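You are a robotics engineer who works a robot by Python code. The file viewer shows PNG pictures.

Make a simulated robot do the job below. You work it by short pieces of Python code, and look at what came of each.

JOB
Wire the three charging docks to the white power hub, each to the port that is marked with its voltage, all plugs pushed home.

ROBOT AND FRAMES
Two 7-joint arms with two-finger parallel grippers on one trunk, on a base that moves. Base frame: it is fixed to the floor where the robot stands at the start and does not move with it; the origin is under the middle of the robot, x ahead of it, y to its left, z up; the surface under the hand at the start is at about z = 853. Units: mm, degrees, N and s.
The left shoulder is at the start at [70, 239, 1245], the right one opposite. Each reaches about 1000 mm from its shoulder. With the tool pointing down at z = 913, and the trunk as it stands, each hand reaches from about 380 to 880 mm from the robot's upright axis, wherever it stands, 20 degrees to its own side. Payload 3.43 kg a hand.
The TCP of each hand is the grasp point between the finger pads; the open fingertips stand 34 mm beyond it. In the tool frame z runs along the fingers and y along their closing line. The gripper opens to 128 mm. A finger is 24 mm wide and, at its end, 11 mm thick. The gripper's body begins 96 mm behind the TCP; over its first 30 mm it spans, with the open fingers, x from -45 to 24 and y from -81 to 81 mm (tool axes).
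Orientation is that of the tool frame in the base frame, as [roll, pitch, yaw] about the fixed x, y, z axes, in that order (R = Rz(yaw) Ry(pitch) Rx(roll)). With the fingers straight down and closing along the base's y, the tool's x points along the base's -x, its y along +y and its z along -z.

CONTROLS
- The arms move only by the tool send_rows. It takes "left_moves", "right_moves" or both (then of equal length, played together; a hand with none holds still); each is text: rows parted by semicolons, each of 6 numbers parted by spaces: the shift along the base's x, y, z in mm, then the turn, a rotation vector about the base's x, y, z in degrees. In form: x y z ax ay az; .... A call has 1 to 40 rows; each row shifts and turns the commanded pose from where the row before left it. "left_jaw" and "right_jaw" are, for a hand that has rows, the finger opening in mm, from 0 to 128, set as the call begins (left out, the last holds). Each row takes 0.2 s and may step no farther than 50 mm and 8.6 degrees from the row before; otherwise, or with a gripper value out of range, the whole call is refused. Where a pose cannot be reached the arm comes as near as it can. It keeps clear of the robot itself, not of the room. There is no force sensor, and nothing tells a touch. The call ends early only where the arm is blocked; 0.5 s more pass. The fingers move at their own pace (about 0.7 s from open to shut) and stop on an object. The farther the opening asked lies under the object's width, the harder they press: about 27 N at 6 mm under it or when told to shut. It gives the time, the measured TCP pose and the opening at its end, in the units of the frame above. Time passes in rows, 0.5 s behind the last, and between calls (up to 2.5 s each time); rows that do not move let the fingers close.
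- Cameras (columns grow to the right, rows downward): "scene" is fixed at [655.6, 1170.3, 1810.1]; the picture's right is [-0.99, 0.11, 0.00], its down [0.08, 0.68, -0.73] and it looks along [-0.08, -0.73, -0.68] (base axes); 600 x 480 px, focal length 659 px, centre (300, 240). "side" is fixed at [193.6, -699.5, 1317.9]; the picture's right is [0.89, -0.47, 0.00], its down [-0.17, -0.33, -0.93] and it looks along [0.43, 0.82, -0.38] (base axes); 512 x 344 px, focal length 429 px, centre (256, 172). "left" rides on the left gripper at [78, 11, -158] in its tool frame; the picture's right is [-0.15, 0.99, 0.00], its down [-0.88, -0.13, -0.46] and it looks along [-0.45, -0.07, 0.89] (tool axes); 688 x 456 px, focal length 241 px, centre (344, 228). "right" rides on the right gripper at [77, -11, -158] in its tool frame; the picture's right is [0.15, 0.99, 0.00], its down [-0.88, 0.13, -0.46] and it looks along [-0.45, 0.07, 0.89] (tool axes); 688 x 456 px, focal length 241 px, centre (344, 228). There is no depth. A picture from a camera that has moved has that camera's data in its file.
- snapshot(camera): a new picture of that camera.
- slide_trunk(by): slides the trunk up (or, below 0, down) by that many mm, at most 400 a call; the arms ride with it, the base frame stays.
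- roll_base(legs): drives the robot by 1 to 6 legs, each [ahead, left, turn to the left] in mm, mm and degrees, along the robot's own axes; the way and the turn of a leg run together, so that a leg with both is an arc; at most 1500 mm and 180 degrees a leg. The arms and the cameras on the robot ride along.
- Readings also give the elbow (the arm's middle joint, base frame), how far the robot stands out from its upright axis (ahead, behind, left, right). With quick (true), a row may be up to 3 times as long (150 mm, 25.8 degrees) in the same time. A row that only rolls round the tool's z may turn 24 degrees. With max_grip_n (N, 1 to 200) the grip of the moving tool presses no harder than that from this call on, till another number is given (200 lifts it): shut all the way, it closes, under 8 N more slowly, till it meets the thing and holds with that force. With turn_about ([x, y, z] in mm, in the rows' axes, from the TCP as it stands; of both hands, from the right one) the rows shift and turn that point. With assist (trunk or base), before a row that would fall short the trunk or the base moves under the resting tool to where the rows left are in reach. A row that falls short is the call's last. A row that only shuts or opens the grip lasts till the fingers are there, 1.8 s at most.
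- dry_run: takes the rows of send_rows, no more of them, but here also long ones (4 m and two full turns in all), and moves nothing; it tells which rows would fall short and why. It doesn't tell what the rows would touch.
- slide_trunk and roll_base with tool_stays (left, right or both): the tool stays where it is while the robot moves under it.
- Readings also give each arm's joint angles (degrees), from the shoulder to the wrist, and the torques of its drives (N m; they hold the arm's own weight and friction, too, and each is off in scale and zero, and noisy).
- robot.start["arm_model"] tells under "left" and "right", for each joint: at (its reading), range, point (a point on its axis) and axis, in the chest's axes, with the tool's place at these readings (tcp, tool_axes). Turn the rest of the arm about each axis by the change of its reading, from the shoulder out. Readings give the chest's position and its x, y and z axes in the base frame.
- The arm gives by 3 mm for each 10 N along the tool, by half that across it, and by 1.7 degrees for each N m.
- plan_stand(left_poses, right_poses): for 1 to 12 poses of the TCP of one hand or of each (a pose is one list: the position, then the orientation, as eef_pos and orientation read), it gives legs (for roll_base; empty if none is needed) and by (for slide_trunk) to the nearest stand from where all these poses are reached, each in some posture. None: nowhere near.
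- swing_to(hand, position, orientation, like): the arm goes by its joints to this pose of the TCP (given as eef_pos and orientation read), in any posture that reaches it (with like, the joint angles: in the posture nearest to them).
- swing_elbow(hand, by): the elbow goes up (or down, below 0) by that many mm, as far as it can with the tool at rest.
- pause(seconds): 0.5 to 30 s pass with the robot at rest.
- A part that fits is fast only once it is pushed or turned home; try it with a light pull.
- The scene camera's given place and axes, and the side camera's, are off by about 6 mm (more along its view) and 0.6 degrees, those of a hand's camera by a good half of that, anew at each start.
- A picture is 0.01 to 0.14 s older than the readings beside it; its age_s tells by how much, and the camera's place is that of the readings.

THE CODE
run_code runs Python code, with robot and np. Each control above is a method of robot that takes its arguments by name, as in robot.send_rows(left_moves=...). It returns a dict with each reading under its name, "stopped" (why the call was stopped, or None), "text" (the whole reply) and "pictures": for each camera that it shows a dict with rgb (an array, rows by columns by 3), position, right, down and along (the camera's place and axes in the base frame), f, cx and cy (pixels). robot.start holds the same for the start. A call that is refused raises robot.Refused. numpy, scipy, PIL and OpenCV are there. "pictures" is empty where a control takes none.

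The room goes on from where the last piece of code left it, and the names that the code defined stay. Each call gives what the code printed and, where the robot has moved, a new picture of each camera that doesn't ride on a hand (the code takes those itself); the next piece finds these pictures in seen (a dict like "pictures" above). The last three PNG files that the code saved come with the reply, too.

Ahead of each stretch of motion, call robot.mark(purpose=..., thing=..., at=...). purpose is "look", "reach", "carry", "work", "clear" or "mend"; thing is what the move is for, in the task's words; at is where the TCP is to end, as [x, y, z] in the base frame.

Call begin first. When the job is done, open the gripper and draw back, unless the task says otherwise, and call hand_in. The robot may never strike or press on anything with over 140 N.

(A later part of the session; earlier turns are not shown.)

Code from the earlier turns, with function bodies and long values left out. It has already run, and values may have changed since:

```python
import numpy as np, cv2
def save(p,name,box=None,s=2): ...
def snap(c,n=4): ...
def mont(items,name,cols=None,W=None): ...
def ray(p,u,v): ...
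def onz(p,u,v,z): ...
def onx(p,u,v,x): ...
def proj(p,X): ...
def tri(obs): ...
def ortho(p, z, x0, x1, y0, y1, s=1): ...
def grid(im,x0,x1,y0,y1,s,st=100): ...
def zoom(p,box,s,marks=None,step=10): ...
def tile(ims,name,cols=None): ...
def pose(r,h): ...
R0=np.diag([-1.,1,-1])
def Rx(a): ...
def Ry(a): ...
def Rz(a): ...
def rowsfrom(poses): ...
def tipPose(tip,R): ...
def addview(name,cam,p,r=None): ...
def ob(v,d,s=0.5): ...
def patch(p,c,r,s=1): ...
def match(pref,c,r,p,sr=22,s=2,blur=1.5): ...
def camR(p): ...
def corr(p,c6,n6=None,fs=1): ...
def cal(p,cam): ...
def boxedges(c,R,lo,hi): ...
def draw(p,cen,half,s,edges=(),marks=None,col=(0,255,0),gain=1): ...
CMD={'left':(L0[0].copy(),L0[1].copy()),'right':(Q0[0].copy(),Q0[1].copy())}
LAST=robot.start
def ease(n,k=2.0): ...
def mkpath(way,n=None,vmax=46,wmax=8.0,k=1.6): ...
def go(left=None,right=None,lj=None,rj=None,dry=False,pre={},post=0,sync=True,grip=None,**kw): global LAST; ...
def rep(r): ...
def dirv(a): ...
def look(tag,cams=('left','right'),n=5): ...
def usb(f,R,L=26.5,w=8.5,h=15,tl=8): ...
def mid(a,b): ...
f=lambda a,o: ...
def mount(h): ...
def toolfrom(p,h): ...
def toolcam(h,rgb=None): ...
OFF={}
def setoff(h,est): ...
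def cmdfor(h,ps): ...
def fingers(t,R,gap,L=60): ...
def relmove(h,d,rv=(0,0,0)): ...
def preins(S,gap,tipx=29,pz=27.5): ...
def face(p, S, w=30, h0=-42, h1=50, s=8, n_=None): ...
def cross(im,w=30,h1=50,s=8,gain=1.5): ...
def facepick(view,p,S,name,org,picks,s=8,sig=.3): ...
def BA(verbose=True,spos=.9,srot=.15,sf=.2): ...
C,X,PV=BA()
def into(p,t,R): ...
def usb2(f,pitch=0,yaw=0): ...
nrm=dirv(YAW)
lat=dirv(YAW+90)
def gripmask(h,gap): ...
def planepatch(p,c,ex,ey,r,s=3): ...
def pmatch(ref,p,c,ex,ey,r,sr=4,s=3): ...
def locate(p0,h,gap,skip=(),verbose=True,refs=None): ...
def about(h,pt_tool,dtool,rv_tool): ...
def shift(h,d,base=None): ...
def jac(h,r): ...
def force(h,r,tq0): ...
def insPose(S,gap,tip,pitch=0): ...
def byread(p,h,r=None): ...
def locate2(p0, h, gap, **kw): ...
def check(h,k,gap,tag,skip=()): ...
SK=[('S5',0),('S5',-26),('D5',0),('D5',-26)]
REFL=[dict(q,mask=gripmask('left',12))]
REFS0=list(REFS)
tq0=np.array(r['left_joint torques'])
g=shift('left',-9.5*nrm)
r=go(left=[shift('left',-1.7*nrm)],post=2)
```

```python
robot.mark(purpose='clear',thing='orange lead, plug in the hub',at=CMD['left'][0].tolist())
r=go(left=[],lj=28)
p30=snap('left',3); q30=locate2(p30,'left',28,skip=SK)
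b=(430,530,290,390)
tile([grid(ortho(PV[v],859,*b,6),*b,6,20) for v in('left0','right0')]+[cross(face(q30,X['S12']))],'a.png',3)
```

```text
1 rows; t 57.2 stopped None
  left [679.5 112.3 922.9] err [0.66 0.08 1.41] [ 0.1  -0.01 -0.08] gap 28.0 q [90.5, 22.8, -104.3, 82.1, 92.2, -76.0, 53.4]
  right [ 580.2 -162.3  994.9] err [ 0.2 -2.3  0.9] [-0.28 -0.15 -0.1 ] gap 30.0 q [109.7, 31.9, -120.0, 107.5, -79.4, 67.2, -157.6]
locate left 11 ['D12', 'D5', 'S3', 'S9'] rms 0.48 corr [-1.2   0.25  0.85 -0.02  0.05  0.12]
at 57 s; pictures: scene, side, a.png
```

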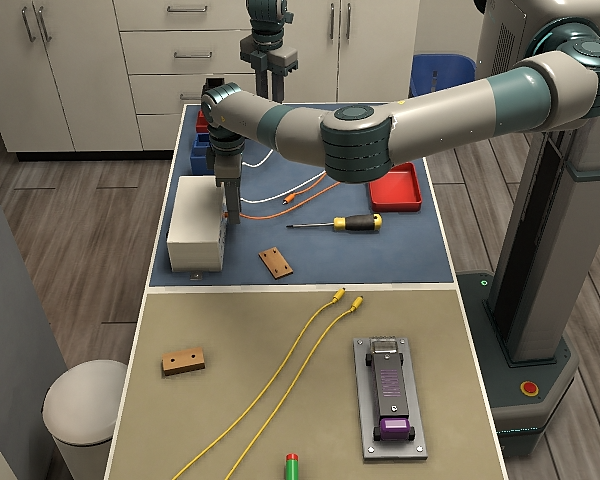

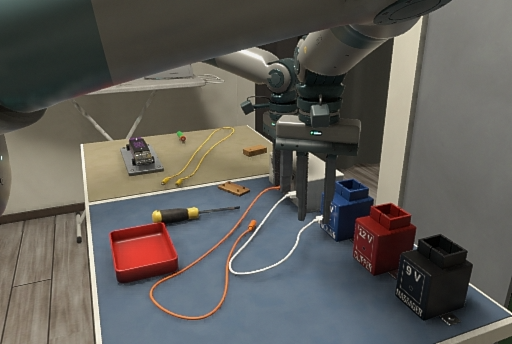

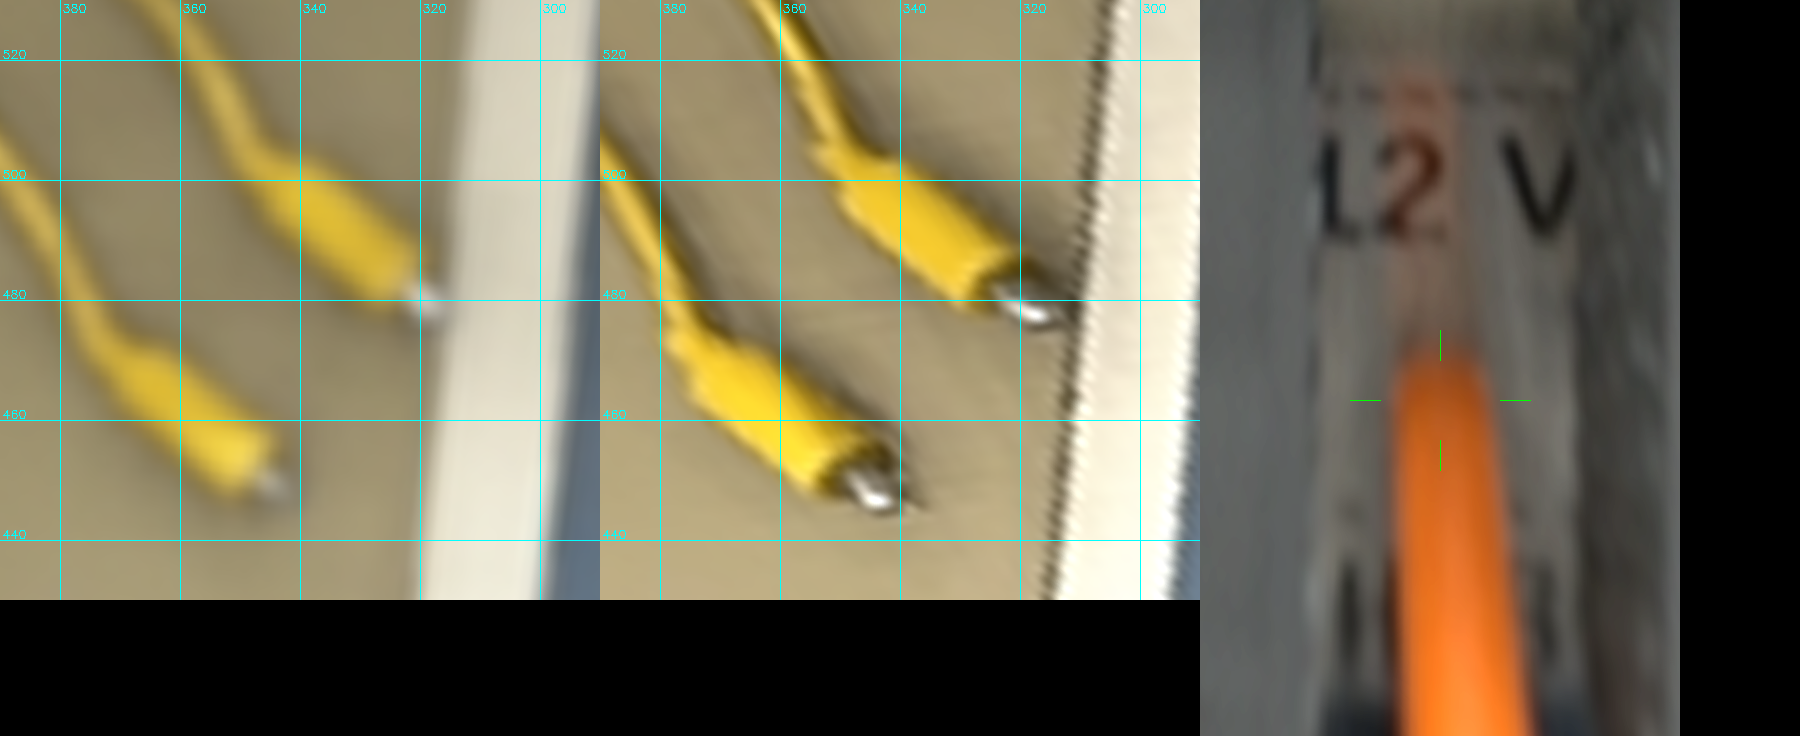

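```python
fY1=np.array([483,324,853.]); yY1=-128.8; fY2=np.array([452.7,348.5,853.]); yY2=-127.5
fO1=np.array([566.3,41.3,853.]); yO1=47.3
OFF['left']=(np.array([-1.,0,1.5]),np.eye(3)); OFF['right']=(np.array([-1.5,-1.5,.5]),np.eye(3))
hY=cmdfor('left',tipPose(fY1-16*dirv(yY1)+[0,0,28],Rz(yY1)@R0))
upL=shift('left',[-8,3,45]); midL=tipPose([590,230,950],Rz(-65)@R0)
aO=cmdfor('right',tipPose(fO1+28*dirv(yO1)+1.0*dirv(yO1+90)+[0,0,8],Rz(yO1)@R0)); hO=shift('right',[0,-3,45],aO)
args=dict(left=[upL,midL,hY],right=[hO,aO],pre={'right':8})
assert 'every row' in go(dry=True,**args)['text']
robot.mark(purpose='reach',thing='orange lead, plug for the 12 V dock (and left hand to the yellow lead)',at=aO[0].tolist())
r=go(post=1,rj=23,**args)
P31=look('31')
tile([draw(P31['left'],(338,195),45,9,gain=1.2),draw(P31['right'],(345,185),45,9,gain=1.2)],'a.png',2)
save(P31['left'],'l.png',s=1.5); save(P31['right'],'r.png',s=1.5)
```

```text
18 rows: every row is in reach
19 rows; t 62.1 stopped None
  left [493.4 336.1 916.6] err [-0.63 -0.37  3.1 ] [-0.48 -0.12 -0.4 ] gap 28.0 q [91.4, 61.7, -107.4, 121.2, 81.9, -75.4, -68.8]
  right [583.1  60.6 897.8] err [-2.95 -3.46  3.3 ] [-0.07 -0.07  0.  ] gap 22.7 q [97.0, 3.0, -117.9, 87.5, -81.0, 63.0, -146.7]
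left cam-implied tcp [495.82 333.6  917.32] minus cmd [ 1.79 -2.87  3.82] [-0.46 -0.11 -0.36]
right cam-implied tcp [581.76  61.19 897.03] minus cmd [-4.29 -2.87  2.53] [0.14 0.16 0.2 ]
at 62 s; pictures: scene, side, a.png, l.png, r.png
```

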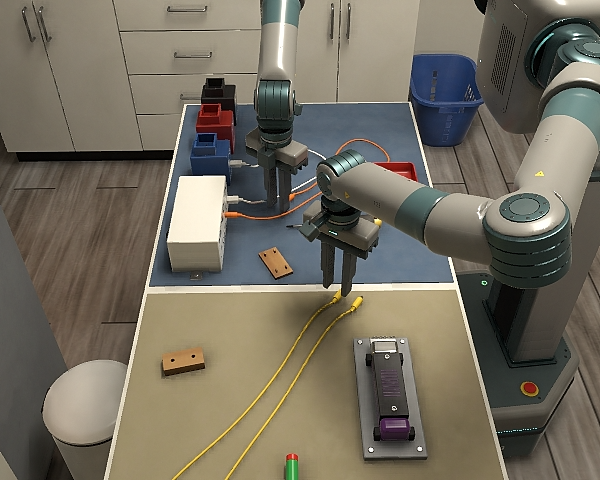

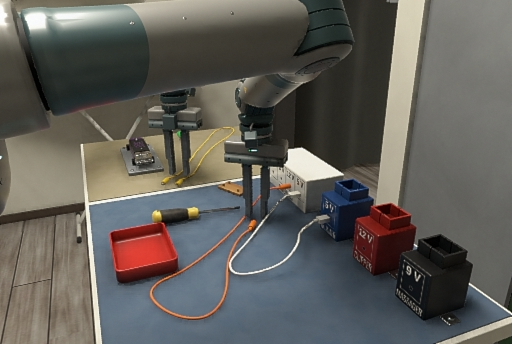

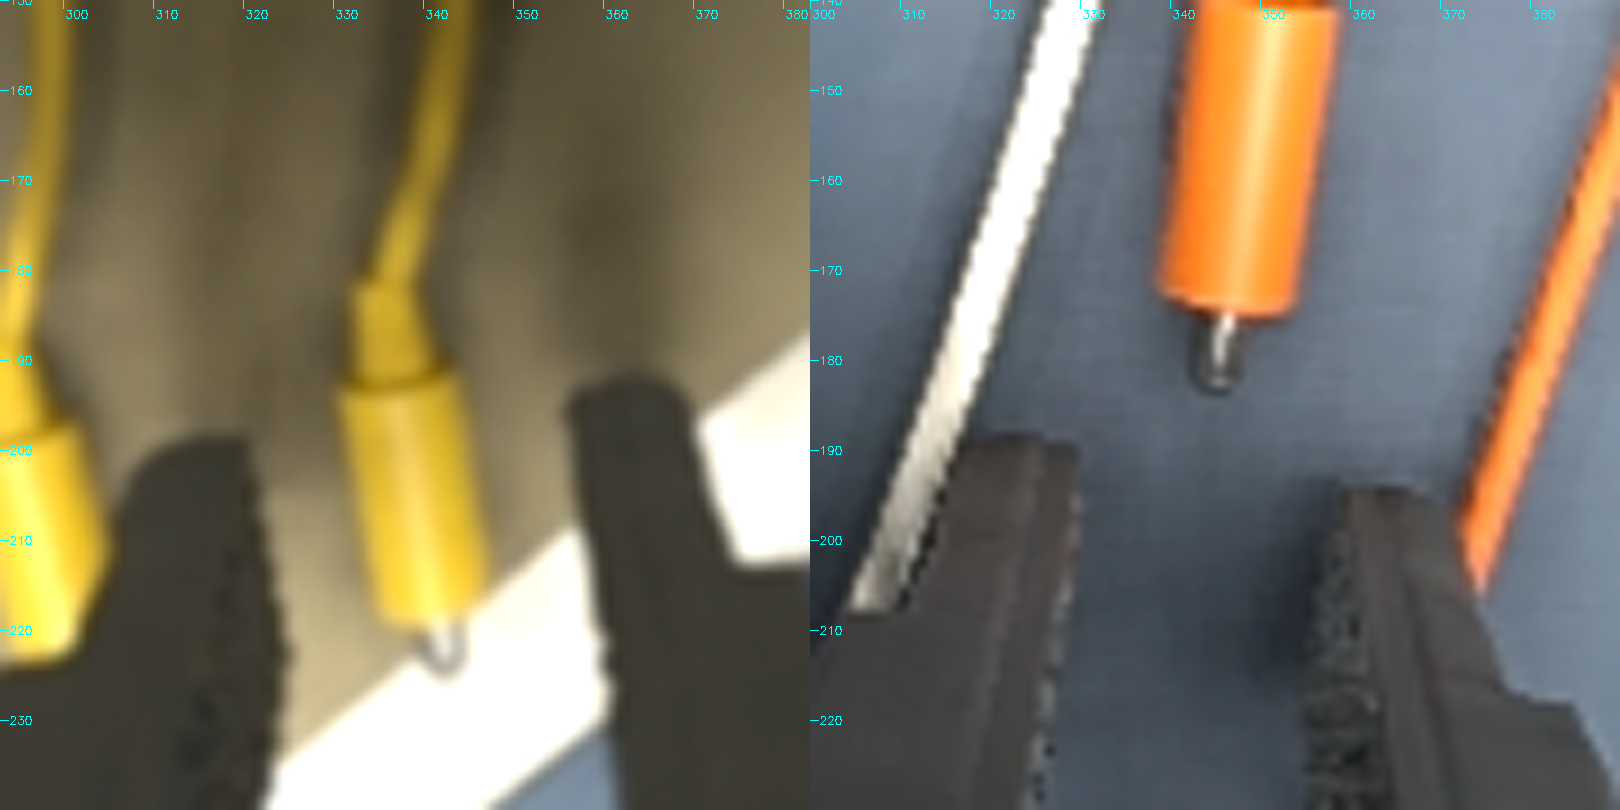

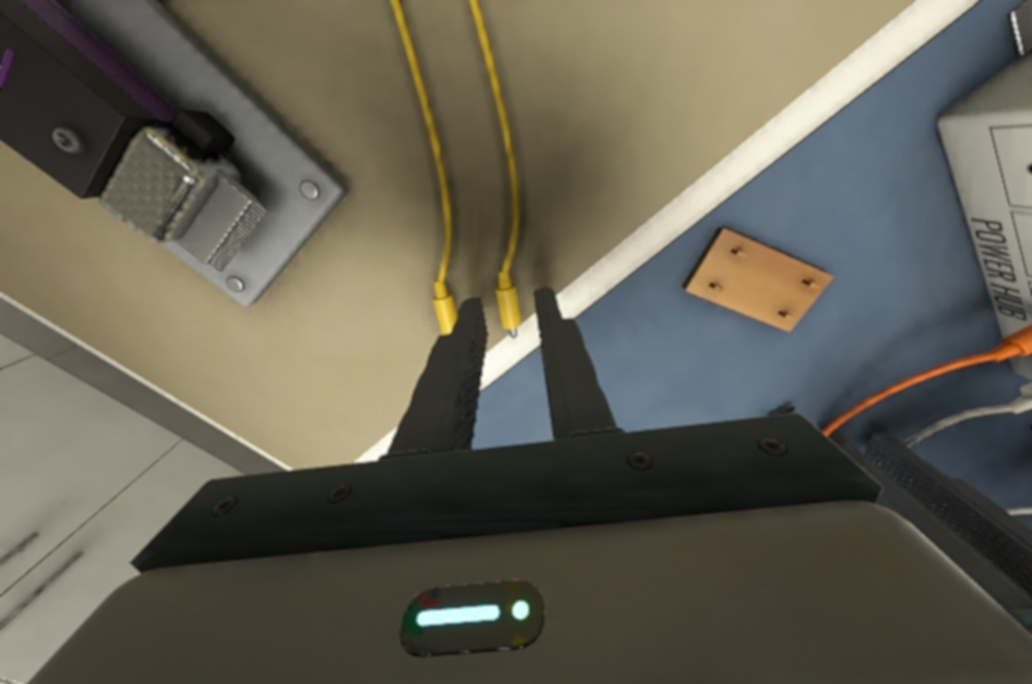

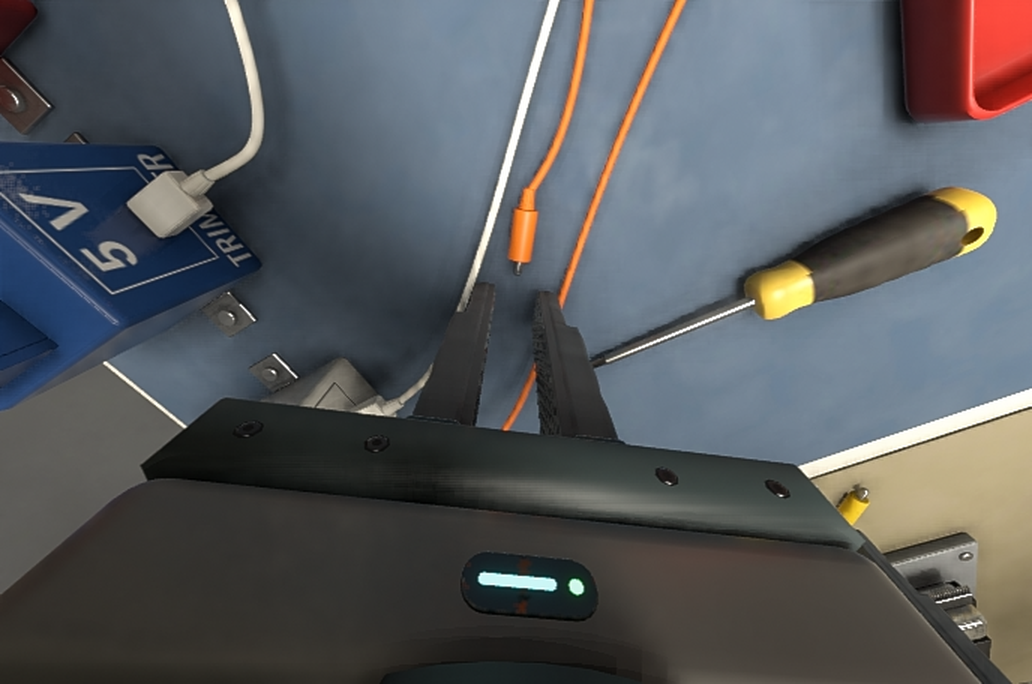

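```python
q=locate2(P31['right'],'right',23,skip=SK); tR,RR_=toolfrom(q,'right'); print(tR)
zr=tR[2]-858.8; tcr=toolcam('right')
f_=onz(tcr,346.4,174.6,zr-6); r_=onz(tcr,351,140.5,zr-6); print('O1 in tool',f_,r_,onz(tcr,345.3,183.8,zr))
zl=pose(LAST,'left')[0][2]-858.8; tcl=toolcam('left')
fy=onz(tcl,341.3,219.3,zl-6); ry=onz(tcl,337.3,193.2,zl-6); print('Y1 in tool',fy,ry,onz(tcl,342.6,225,zl))
gO=relmove('right',(f_[0]+17,f_[1]+.8,zr-30.5)); mO=relmove('right',(20,f_[1]+.8,zr-32.5))
gY=relmove('left',(fy[0]+18,(fy[1]+ry[1])/2,zl-30.5))
print(gO[0]-CMD['right'][0],gY[0]-CMD['left'][0])
robot.mark(purpose='reach',thing='orange lead, plug for the 12 V dock (and left hand to the yellow lead)',at=gO[0].tolist())
r=go(right=[mO,gO],left=[gY],vmax=13,post=1)
P32=look('32')
tile([draw(P32['left'],(338,210),40,10,gain=1.2),draw(P32['right'],(342,205),40,10,gain=1.2)],'a.png',2)
```

```text
locate right 1 ['D5'] rms 0.02 corr [-0.07  1.07 -0.41  0.01  0.02  0.03]
[583.03  61.67 897.39]
O1 in tool [25.83 -0.85 32.59] [51.8  -1.3  32.59] [16.44 -0.34 38.59]
Y1 in tool [-18.32  -1.84  51.8 ] [ 7.61 -1.52 51.8 ] [-27.35  -1.95  57.8 ]
[-29.01 -31.51  -8.09] [ -1.51   0.8  -27.3 ]
6 rows; t 63.6 stopped None
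  left [493.3 335.8 889.3] err [ 0.78 -1.47  3.1 ] [-0.48 -0.12 -0.4 ] gap 28.0 q [88.3, 61.2, -108.3, 120.0, 79.0, -73.0, -68.6]
  right [555.1  30.1 889.1] err [-1.95 -2.44  2.69] [-0.07 -0.07  0.2 ] gap 22.7 q [98.0, 6.7, -120.4, 96.3, -84.6, 59.9, -141.3]
left cam-implied tcp [494.11 335.55 891.87] minus cmd [ 1.59 -1.72  5.67] [-0.4  -0.1  -0.24]
right cam-implied tcp [554.45  31.06 889.12] minus cmd [-2.6  -1.48  2.71] [0.07 0.08 0.14]
at 64 s; pictures: scene, side, a.png
```

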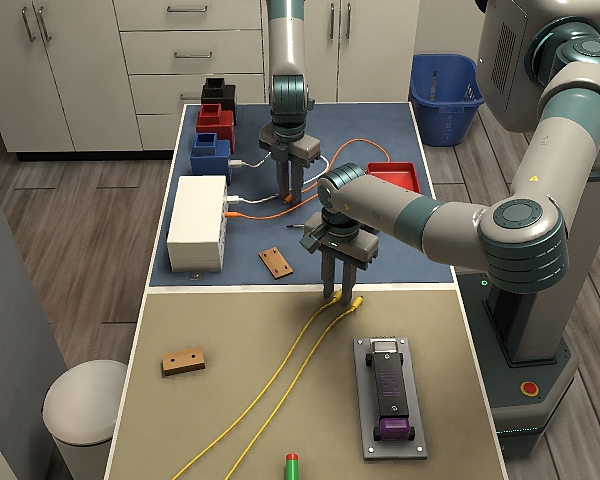

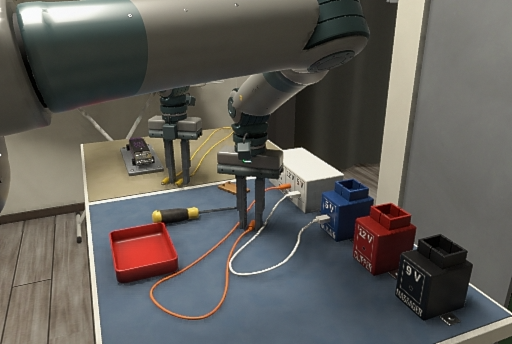

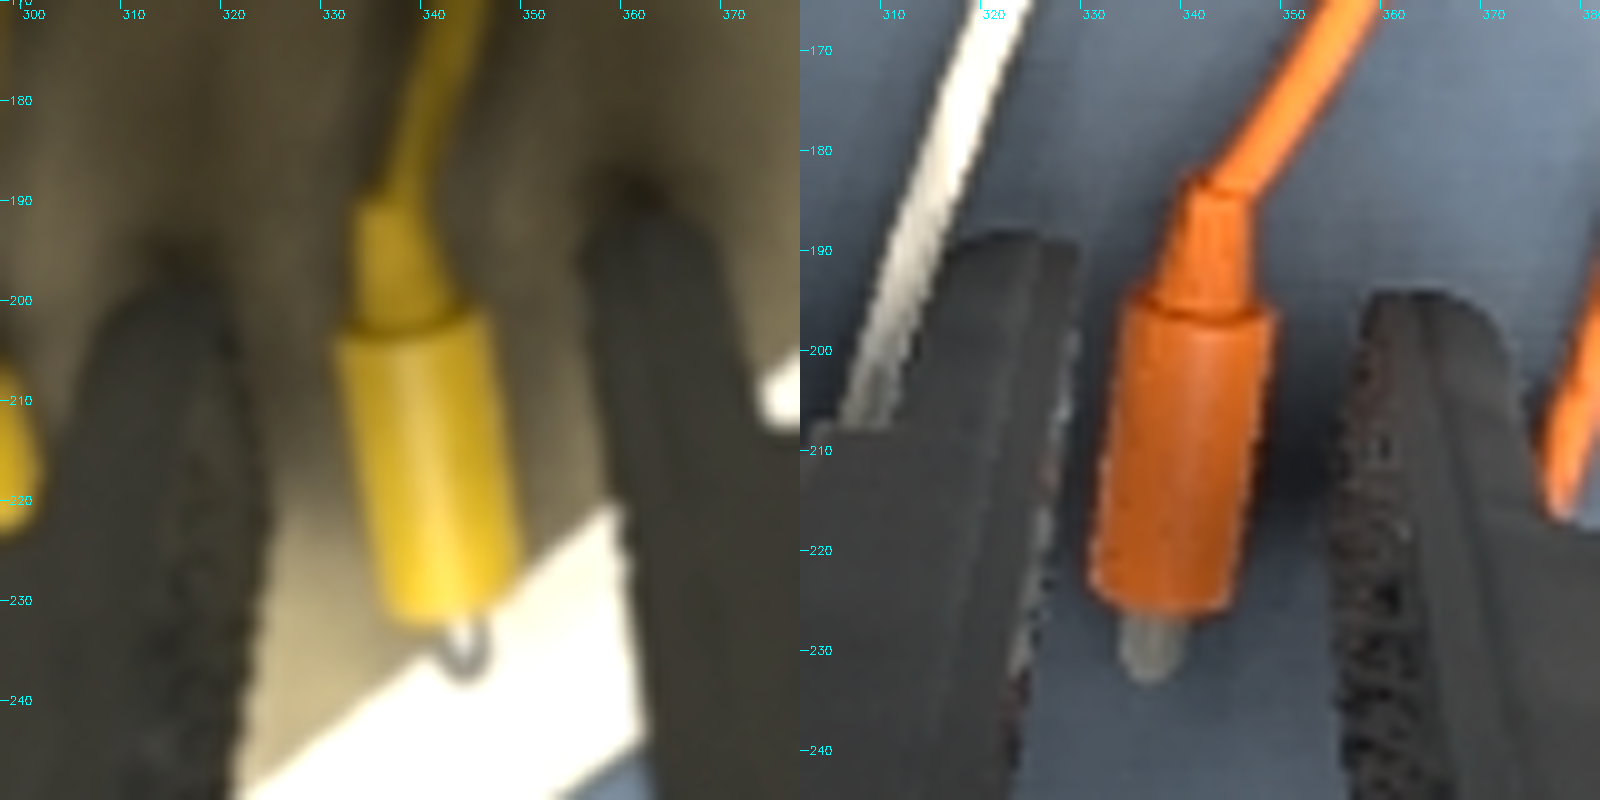

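```python
r=go(left=[],right=[],lj=0,rj=0)
assert 10<r['left_finger_gap']<12.5 and 10<r['right_finger_gap']<12.5
P33=look('33',n=4)
q=locate2(P33['right'],'right',12,skip=SK); zR=toolfrom(q,'right')[0][2]-858.8
q=locate2(P33['left'],'left',12,skip=SK+[('S12',0),('S12',-26)]); zL=toolfrom(q,'left')[0][2]-858.8
print(zR,zL,r['right_eef_pos'],r['left_eef_pos'])
OFF['left']=(np.array([0,-.5,1.2]),np.eye(3)); OFF['right']=(np.array([-2.,-1.8,.3]),np.eye(3))
preR=cmdfor('right',insPose(X['D12'],7,(-26,0,30.3))); preL=cmdfor('left',insPose(X['S9'],7,(-28,0,30.5)))
upR=(CMD['right'][0]+[3,0,45],Rz(-3)@CMD['right'][1]); m1=tipPose([580,-80,955],Rz(20)@R0); m2=(preR[0]-22*nrm+[0,5,18],Rz(3)@preR[1])
upL=(CMD['left'][0]+[0,-5,40],Rz(8)@CMD['left'][1]); l1=tipPose([565,255,945],Rz(-60)@R0); l2=(preL[0]-22*nrm+[0,3,14],Rz(-8)@preL[1])
args=dict(left=[upL,l1,l2,preL],right=[upR,m1,m2,preR],vmax=38)
assert 'every row' in go(dry=True,**args)['text']
robot.mark(purpose='carry',thing='orange lead to the 12 V dock, yellow lead to the 9 V port of the hub',at=preR[0].tolist())
r=go(post=1,**args)
SK=SK+[('S12',0),('S12',-26)]
REFS=REFS0+REFL
p34,q34,s=check('right','D12',12,'34',skip=SK)
REFS=REFL+REFS0
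pl34,ql34,s=check('left','S9',12,'34',skip=SK)
tile([draw(P33['left'],(340,220),32,12,gain=1.3),draw(pl34,(340,220),32,12,gain=1.3),draw(P33['right'],(340,216),32,12,gain=1.3),draw(p34,(340,216),32,12,gain=1.3)],'a.png',2)
save(pl34,'l.png',s=1.5); save(p34,'r.png',s=1.5)
```

```text
1 rows; t 64.7 stopped None
  left [493.2 335.9 889.3] err [ 0.68 -1.37  3.1 ] [-0.42 -0.04 -0.4 ] gap 11.1 q [88.2, 61.3, -108.3, 120.0, 79.0, -72.9, -68.7]
  right [555.   30.  889.1] err [-2.05 -2.54  2.69] [-0.07  0.07  0.  ] gap 10.8 q [98.0, 6.6, -120.4, 96.2, -84.5, 60.0, -141.4]
left cam-implied tcp [494.   335.5  891.77] minus cmd [ 1.48 -1.77  5.57] [-0.45 -0.07 -0.25]
right cam-implied tcp [554.35  31.06 889.18] minus cmd [-2.69 -1.49  2.78] [0.   0.16 0.13]
locate right 2 ['D5'] rms 0.1 corr [-0.85  0.81 -0.61  0.01  0.02  0.01]
no features
29.68986223203467 30.500000000000114 [555.0, 30.0, 889.1] [493.2, 335.9, 889.3]
18 rows: every row is in reach
19 rows; t 69.6 stopped None
  left [673.3 210.8 923.6] err [-1.63 -1.62  1.51] [-0.    0.   -0.38] gap 11.1 q [89.4, 34.0, -102.6, 86.7, 90.0, -76.8, 47.0]
  right [ 639.7 -192.1  923.4] err [-1.21 -3.57  0.61] [-0.21 -0.08  0.12] gap 10.8 q [103.6, 29.3, -125.9, 94.2, -79.3, 60.7, -116.2]
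locate right 6 ['D5', 'D9', 'S5'] rms 0.11 corr [-1.34  1.52  1.24  0.01 -0.01  0.08]
D12 in tool [-33.46   0.29  31.91] rot [-0.2  -0.09  0.2 ] px [337.85 239.07]
locate left 5 ['D5', 'S12', 'S5'] rms 0.17 corr [-0.33 -0.76  0.59 -0.09 -0.    0.02]
S9 in tool [-36.75   2.34  31.4 ] rot [-0.09 -0.   -0.36] px [348.87 246.62]
at 70 s; pictures: scene, side, a.png, l.png, r.png
```

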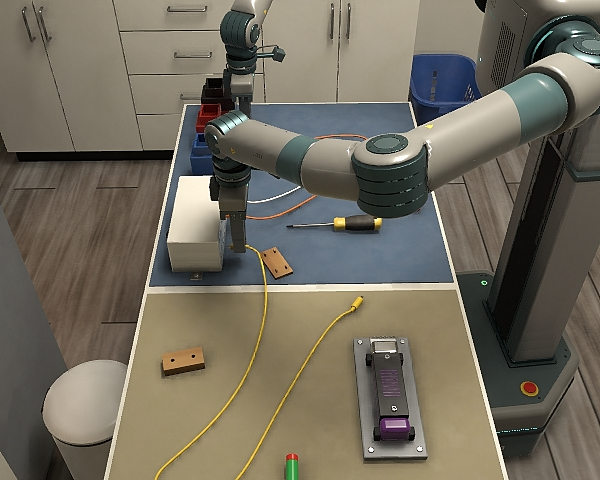

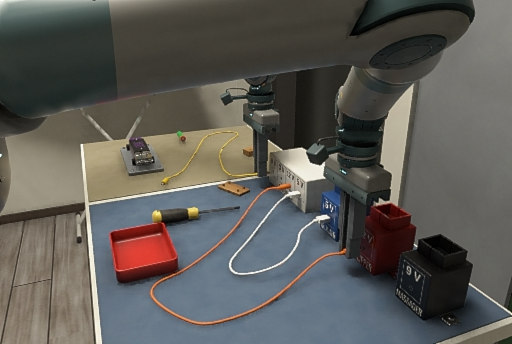

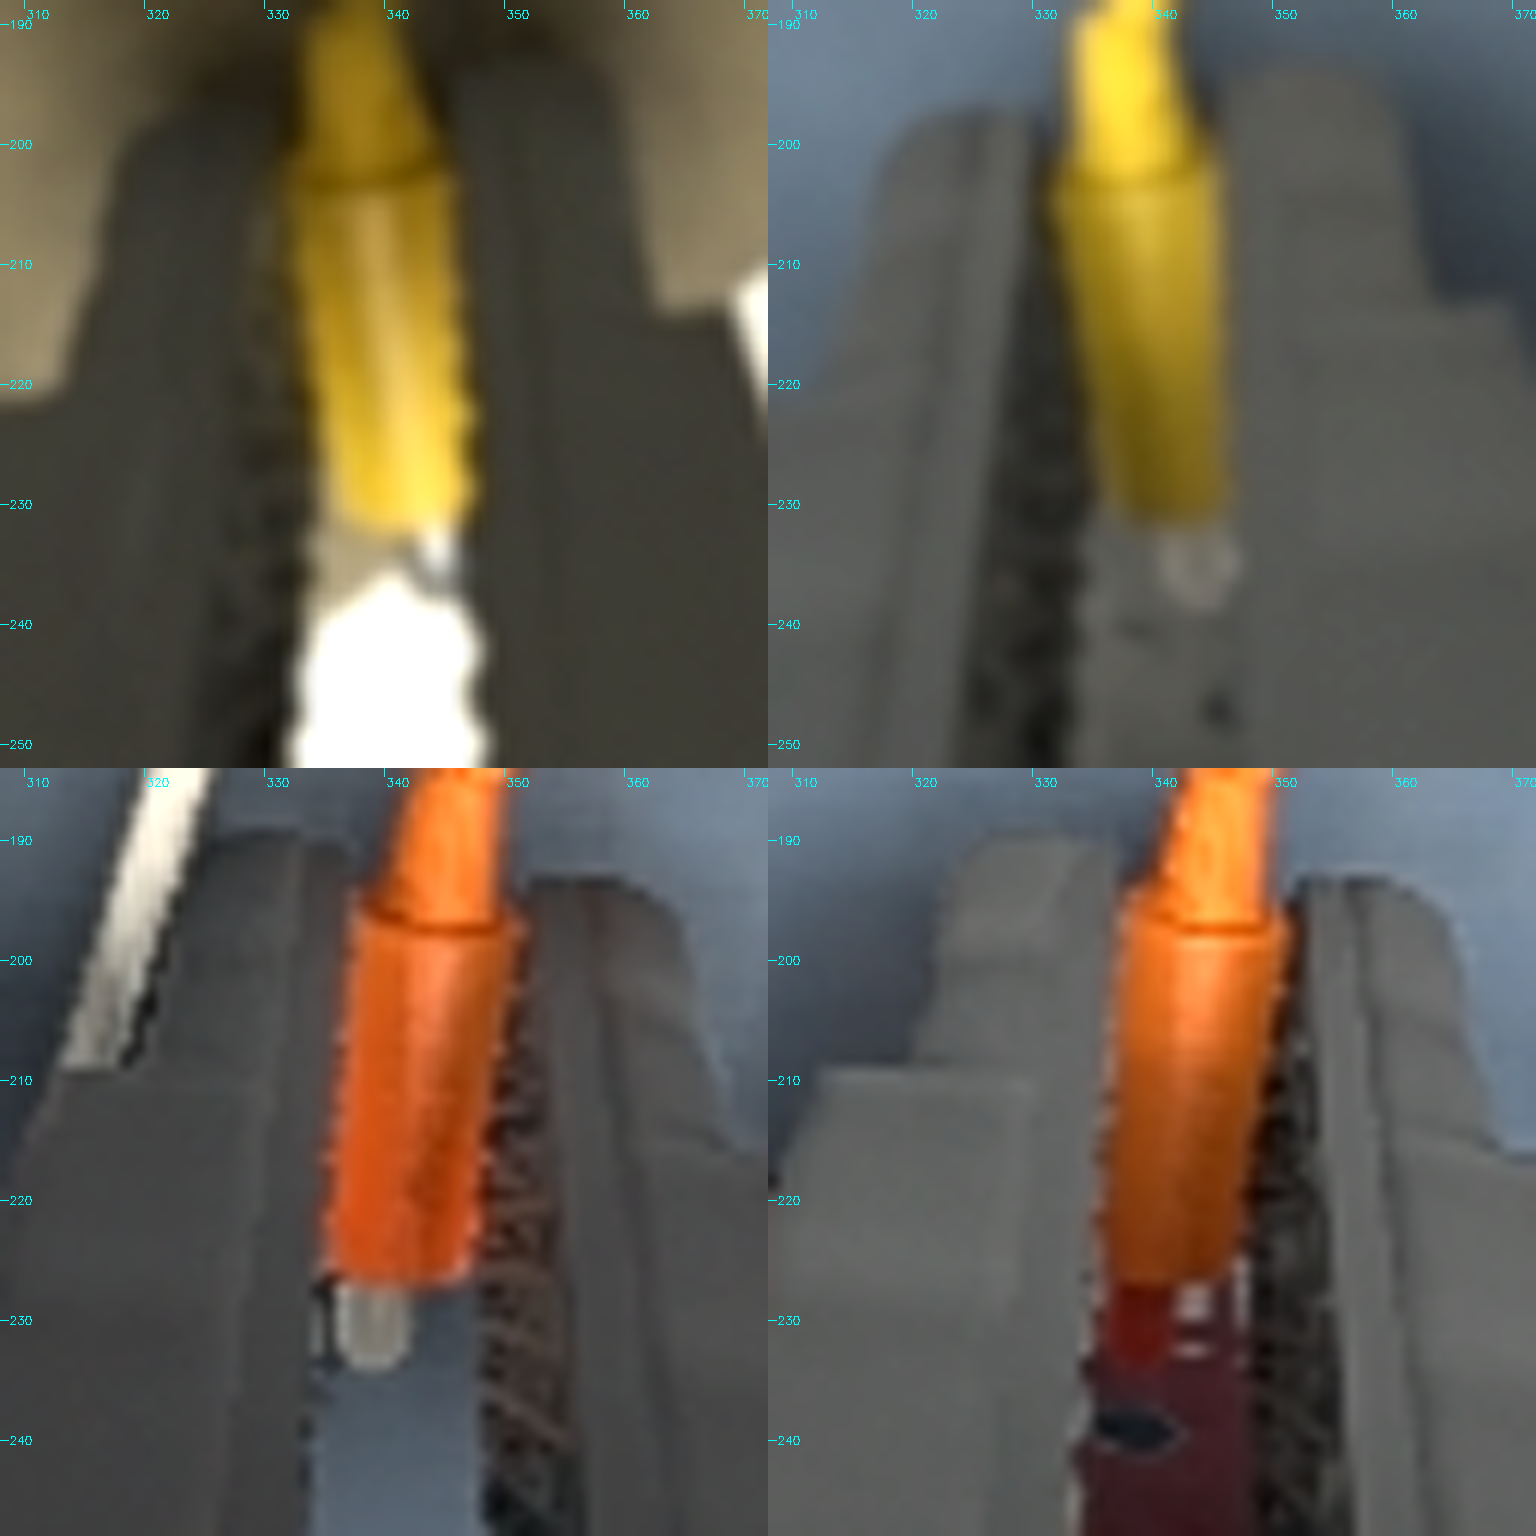

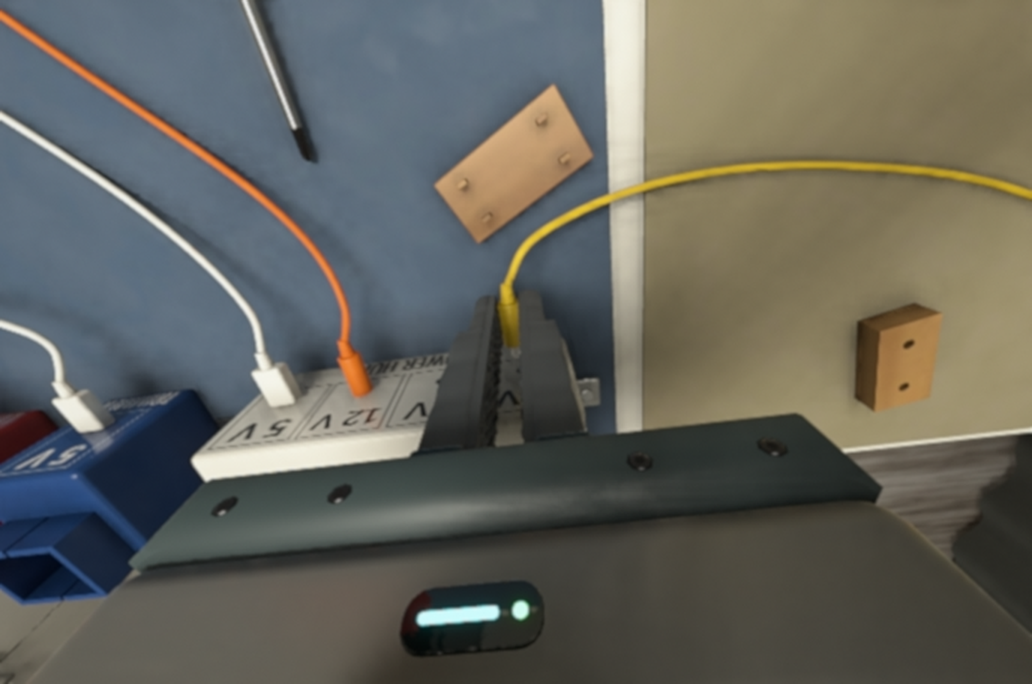

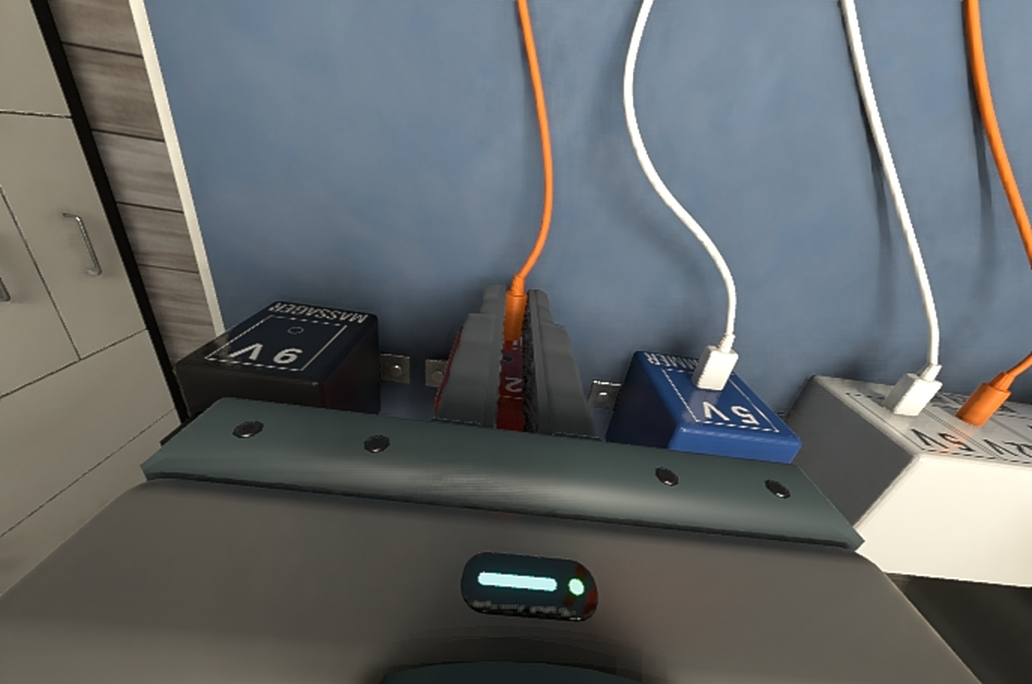

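```python
print(onz(toolcam('right'),339,234,30.2),onz(toolcam('right'),340.5,227,24.2),onz(toolcam('left'),344,238.8,31),onz(toolcam('left'),341.5,231.8,25))
REFR=[dict(q34,mask=gripmask('right',12))]+REFS0; REFL=[dict(ql34,mask=gripmask('left',12))]+REFL
r=go(right=[relmove('right',(-6.6,0,1.7))],left=[relmove('left',(-7.8,2.1,.5))],vmax=4,post=1)
tqR=np.array(r['right_joint torques']); tqL=np.array(r['left_joint torques'])
def chk(h,k,tag):
    global REFS
    REFS=REFR+REFL if h=='right' else REFL+REFR
    return check(h,k,12,tag,skip=SK)
p35,q35,s=chk('right','D12','35'); pl35,ql35,s=chk('left','S9','35')
tile([draw(pl35,(341,228),26,14,gain=1.7),draw(p35,(340,224),26,14,gain=1.7)],'a.png',2)
```

```text
[-27.19   0.52  30.2 ] [-17.03   0.55  24.2 ] [-27.88  -0.79  31.  ] [-17.52  -1.43  25.  ]
5 rows; t 71.0 stopped None
  left [682.2 211.4 922.1] err [-0.69 -2.37  0.51] [-0.    0.   -0.38] gap 11.1 q [89.1, 33.3, -102.3, 84.5, 90.3, -77.0, 45.5]
  right [ 645.  -190.7  921.3] err [-2.48 -1.55  0.21] [-0.21 -0.08  0.12] gap 10.8 q [103.1, 28.9, -125.6, 93.0, -79.0, 60.9, -117.0]
locate right 10 ['D5', 'D9', 'S3', 'S5'] rms 0.11 corr [-1.32  1.1   1.56 -0.02  0.02  0.07]
D12 in tool [-28.27  -1.15  30.12] rot [-0.23 -0.06  0.19] px [336.98 234.86]
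locate left 5 ['D5', 'S12', 'S5'] rms 0.06 corr [-0.36 -0.5   1.21 -0.1  -0.   -0.02]
S9 in tool [-28.01   0.61  30.52] rot [-0.1 -0.  -0.4] px [345.59 238.99]
at 71 s; pictures: scene, side, a.png
```

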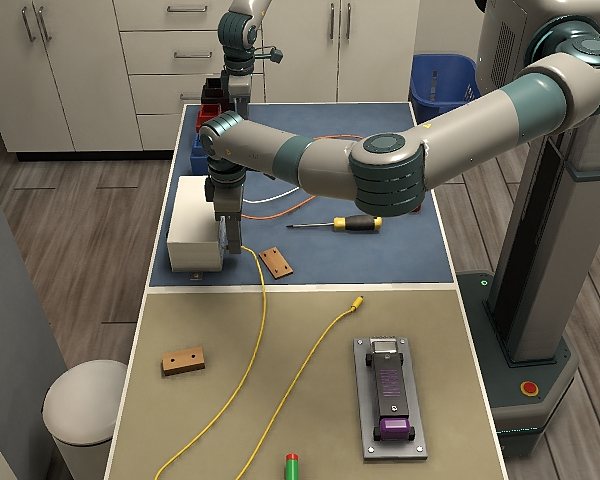

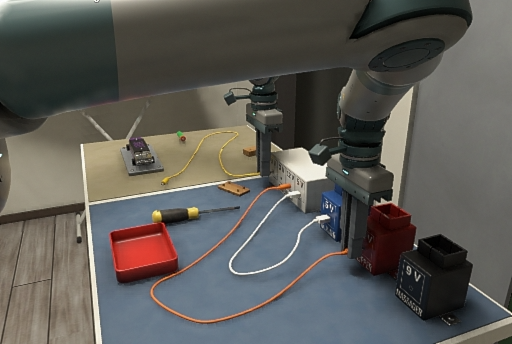

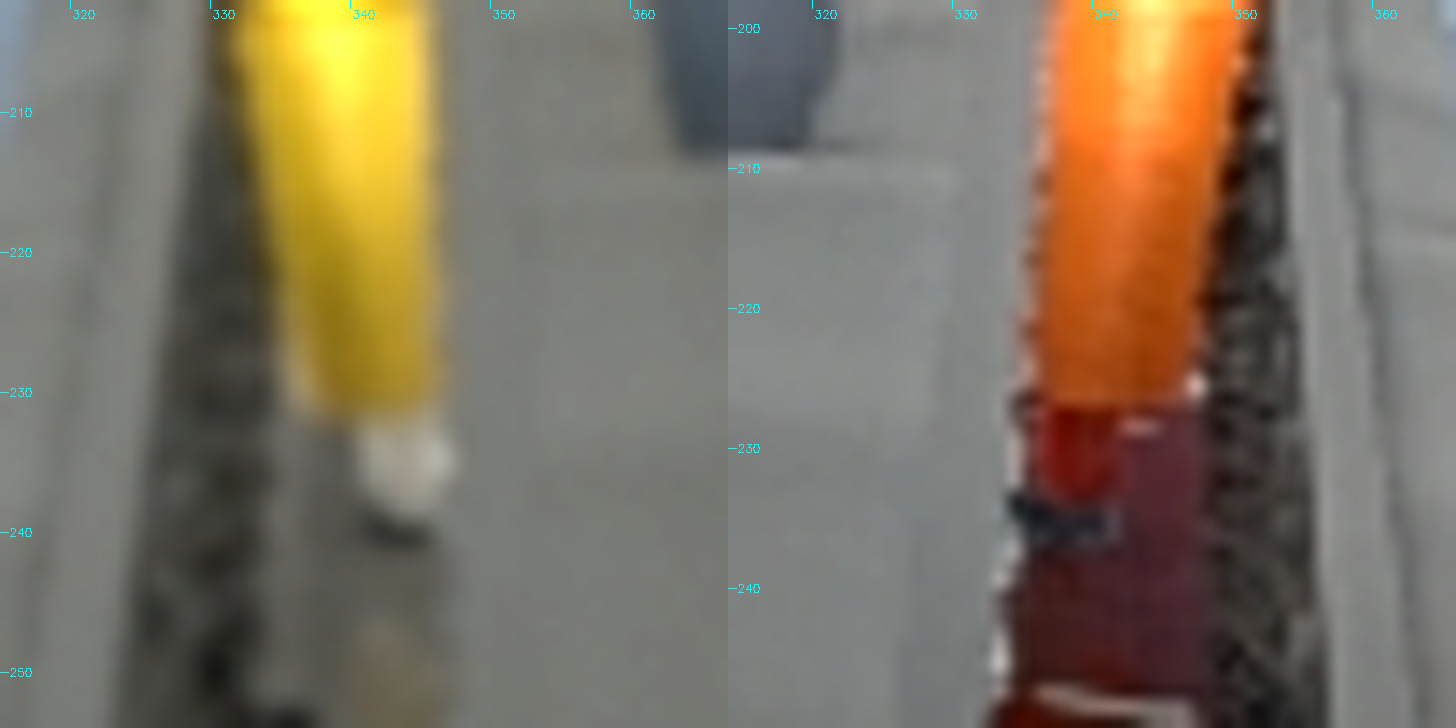

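```python
w1=shift('right',2.0*nrm-1.2*lat); w2=shift('right',18.2*nrm-1.2*lat)
robot.mark(purpose='work',thing='orange lead, plug into the 12 V dock',at=w2[0].tolist())
r=go(right=[w1,w2],vmax=3,post=1); print('F',force('right',r,tqR))
p36,q36,s=chk('right','D12','36')
pl36,ql36,s=chk('left','S9','36')
tile([draw(pl36,(341,228),26,14,gain=1.7),draw(p36,(340,218),26,14,gain=1.7)],'a.png',2)
```

```text
9 rows; t 73.0 stopped None
  left [682.3 212.3 923.5] err [-0.59 -1.47  1.91] [-0.01 -0.1  -0.38] gap 11.1 q [89.0, 33.2, -102.3, 84.2, 90.3, -77.0, 45.3]
  right [ 657.2 -193.7  921.3] err [-8.29 -1.63  0.21] [-0.21  0.92  0.02] gap 10.9 q [101.8, 27.9, -124.6, 88.6, -76.9, 62.5, -120.6]
F [15.91  0.41 -2.72]
locate right 5 ['D9'] rms 0.16 corr [-0.37  1.43  0.16  0.04  0.03 -0.02]
D12 in tool [-15.45   0.37  28.42] rot [-0.18  0.95  0.01] px [340.64 223.12]
locate left 5 ['D5', 'S12', 'S5'] rms 0.06 corr [-1.45 -1.18  0.4  -0.09  0.   -0.03]
S9 in tool [-28.97   0.5   31.15] rot [-0.1  -0.1  -0.41] px [345.61 239.58]
at 73 s; pictures: scene, side, a.png
```

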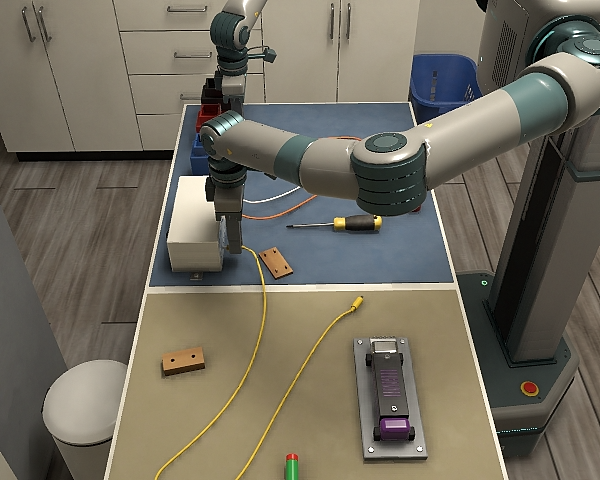

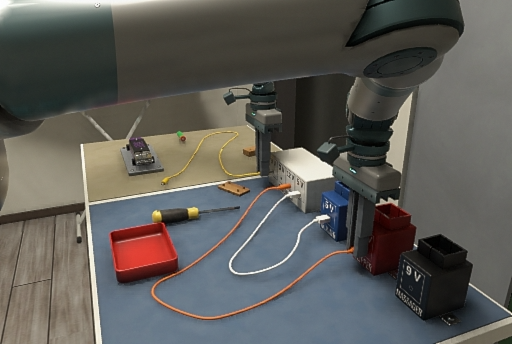

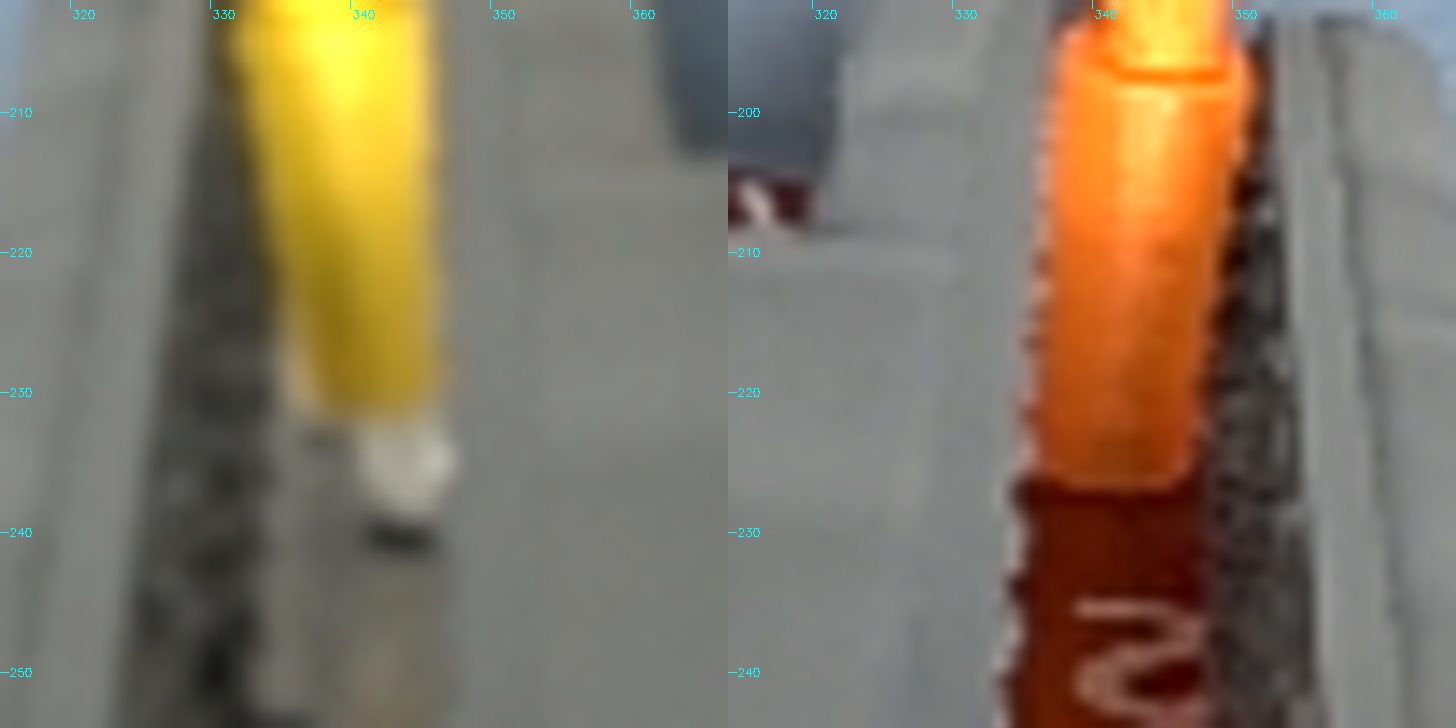

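```python
g=shift('right',-10*nrm)
robot.mark(purpose='work',thing='orange lead, light pull at the 12 V dock',at=g[0].tolist())
r=go(right=[g],vmax=3.5,post=1); print('F',force('right',r,tqR))
p37,q37,s=chk('right','D12','37')
pl37,ql37,s=chk('left','S9','37')
tile([draw(p36,(340,218),26,14,gain=1.7),draw(p37,(340,218),26,14,gain=1.7)],'a.png',2)
```

```text
6 rows; t 74.2 stopped None
  left [683.5 211.8 924. ] err [ 0.61 -1.97  2.41] [-0.11 -0.09 -0.48] gap 11.1 q [89.2, 33.3, -102.3, 84.6, 90.3, -76.9, 45.5]
  right [ 655.7 -193.   920.5] err [ 0.17 -1.88 -0.59] [-0.14 -0.39  0.12] gap 10.9 q [102.4, 28.6, -124.9, 90.7, -78.7, 61.4, -118.7]
F [-4.17 -0.52  3.29]
locate right 10 ['D5', 'D9', 'S3', 'S5'] rms 0.18 corr [-0.44  1.8   1.71 -0.06  0.04  0.06]
D12 in tool [-16.45  -0.64  29.53] rot [-0.2  -0.35  0.18] px [339.34 223.43]
locate left 5 ['D5', 'S12', 'S5'] rms 0.07 corr [-1.03 -0.66 -0.17  0.01  0.    0.06]
S9 in tool [-27.36   0.32  31.08] rot [-0.1  -0.09 -0.42] px [345.16 238.09]
at 74 s; pictures: scene, side, a.png
```

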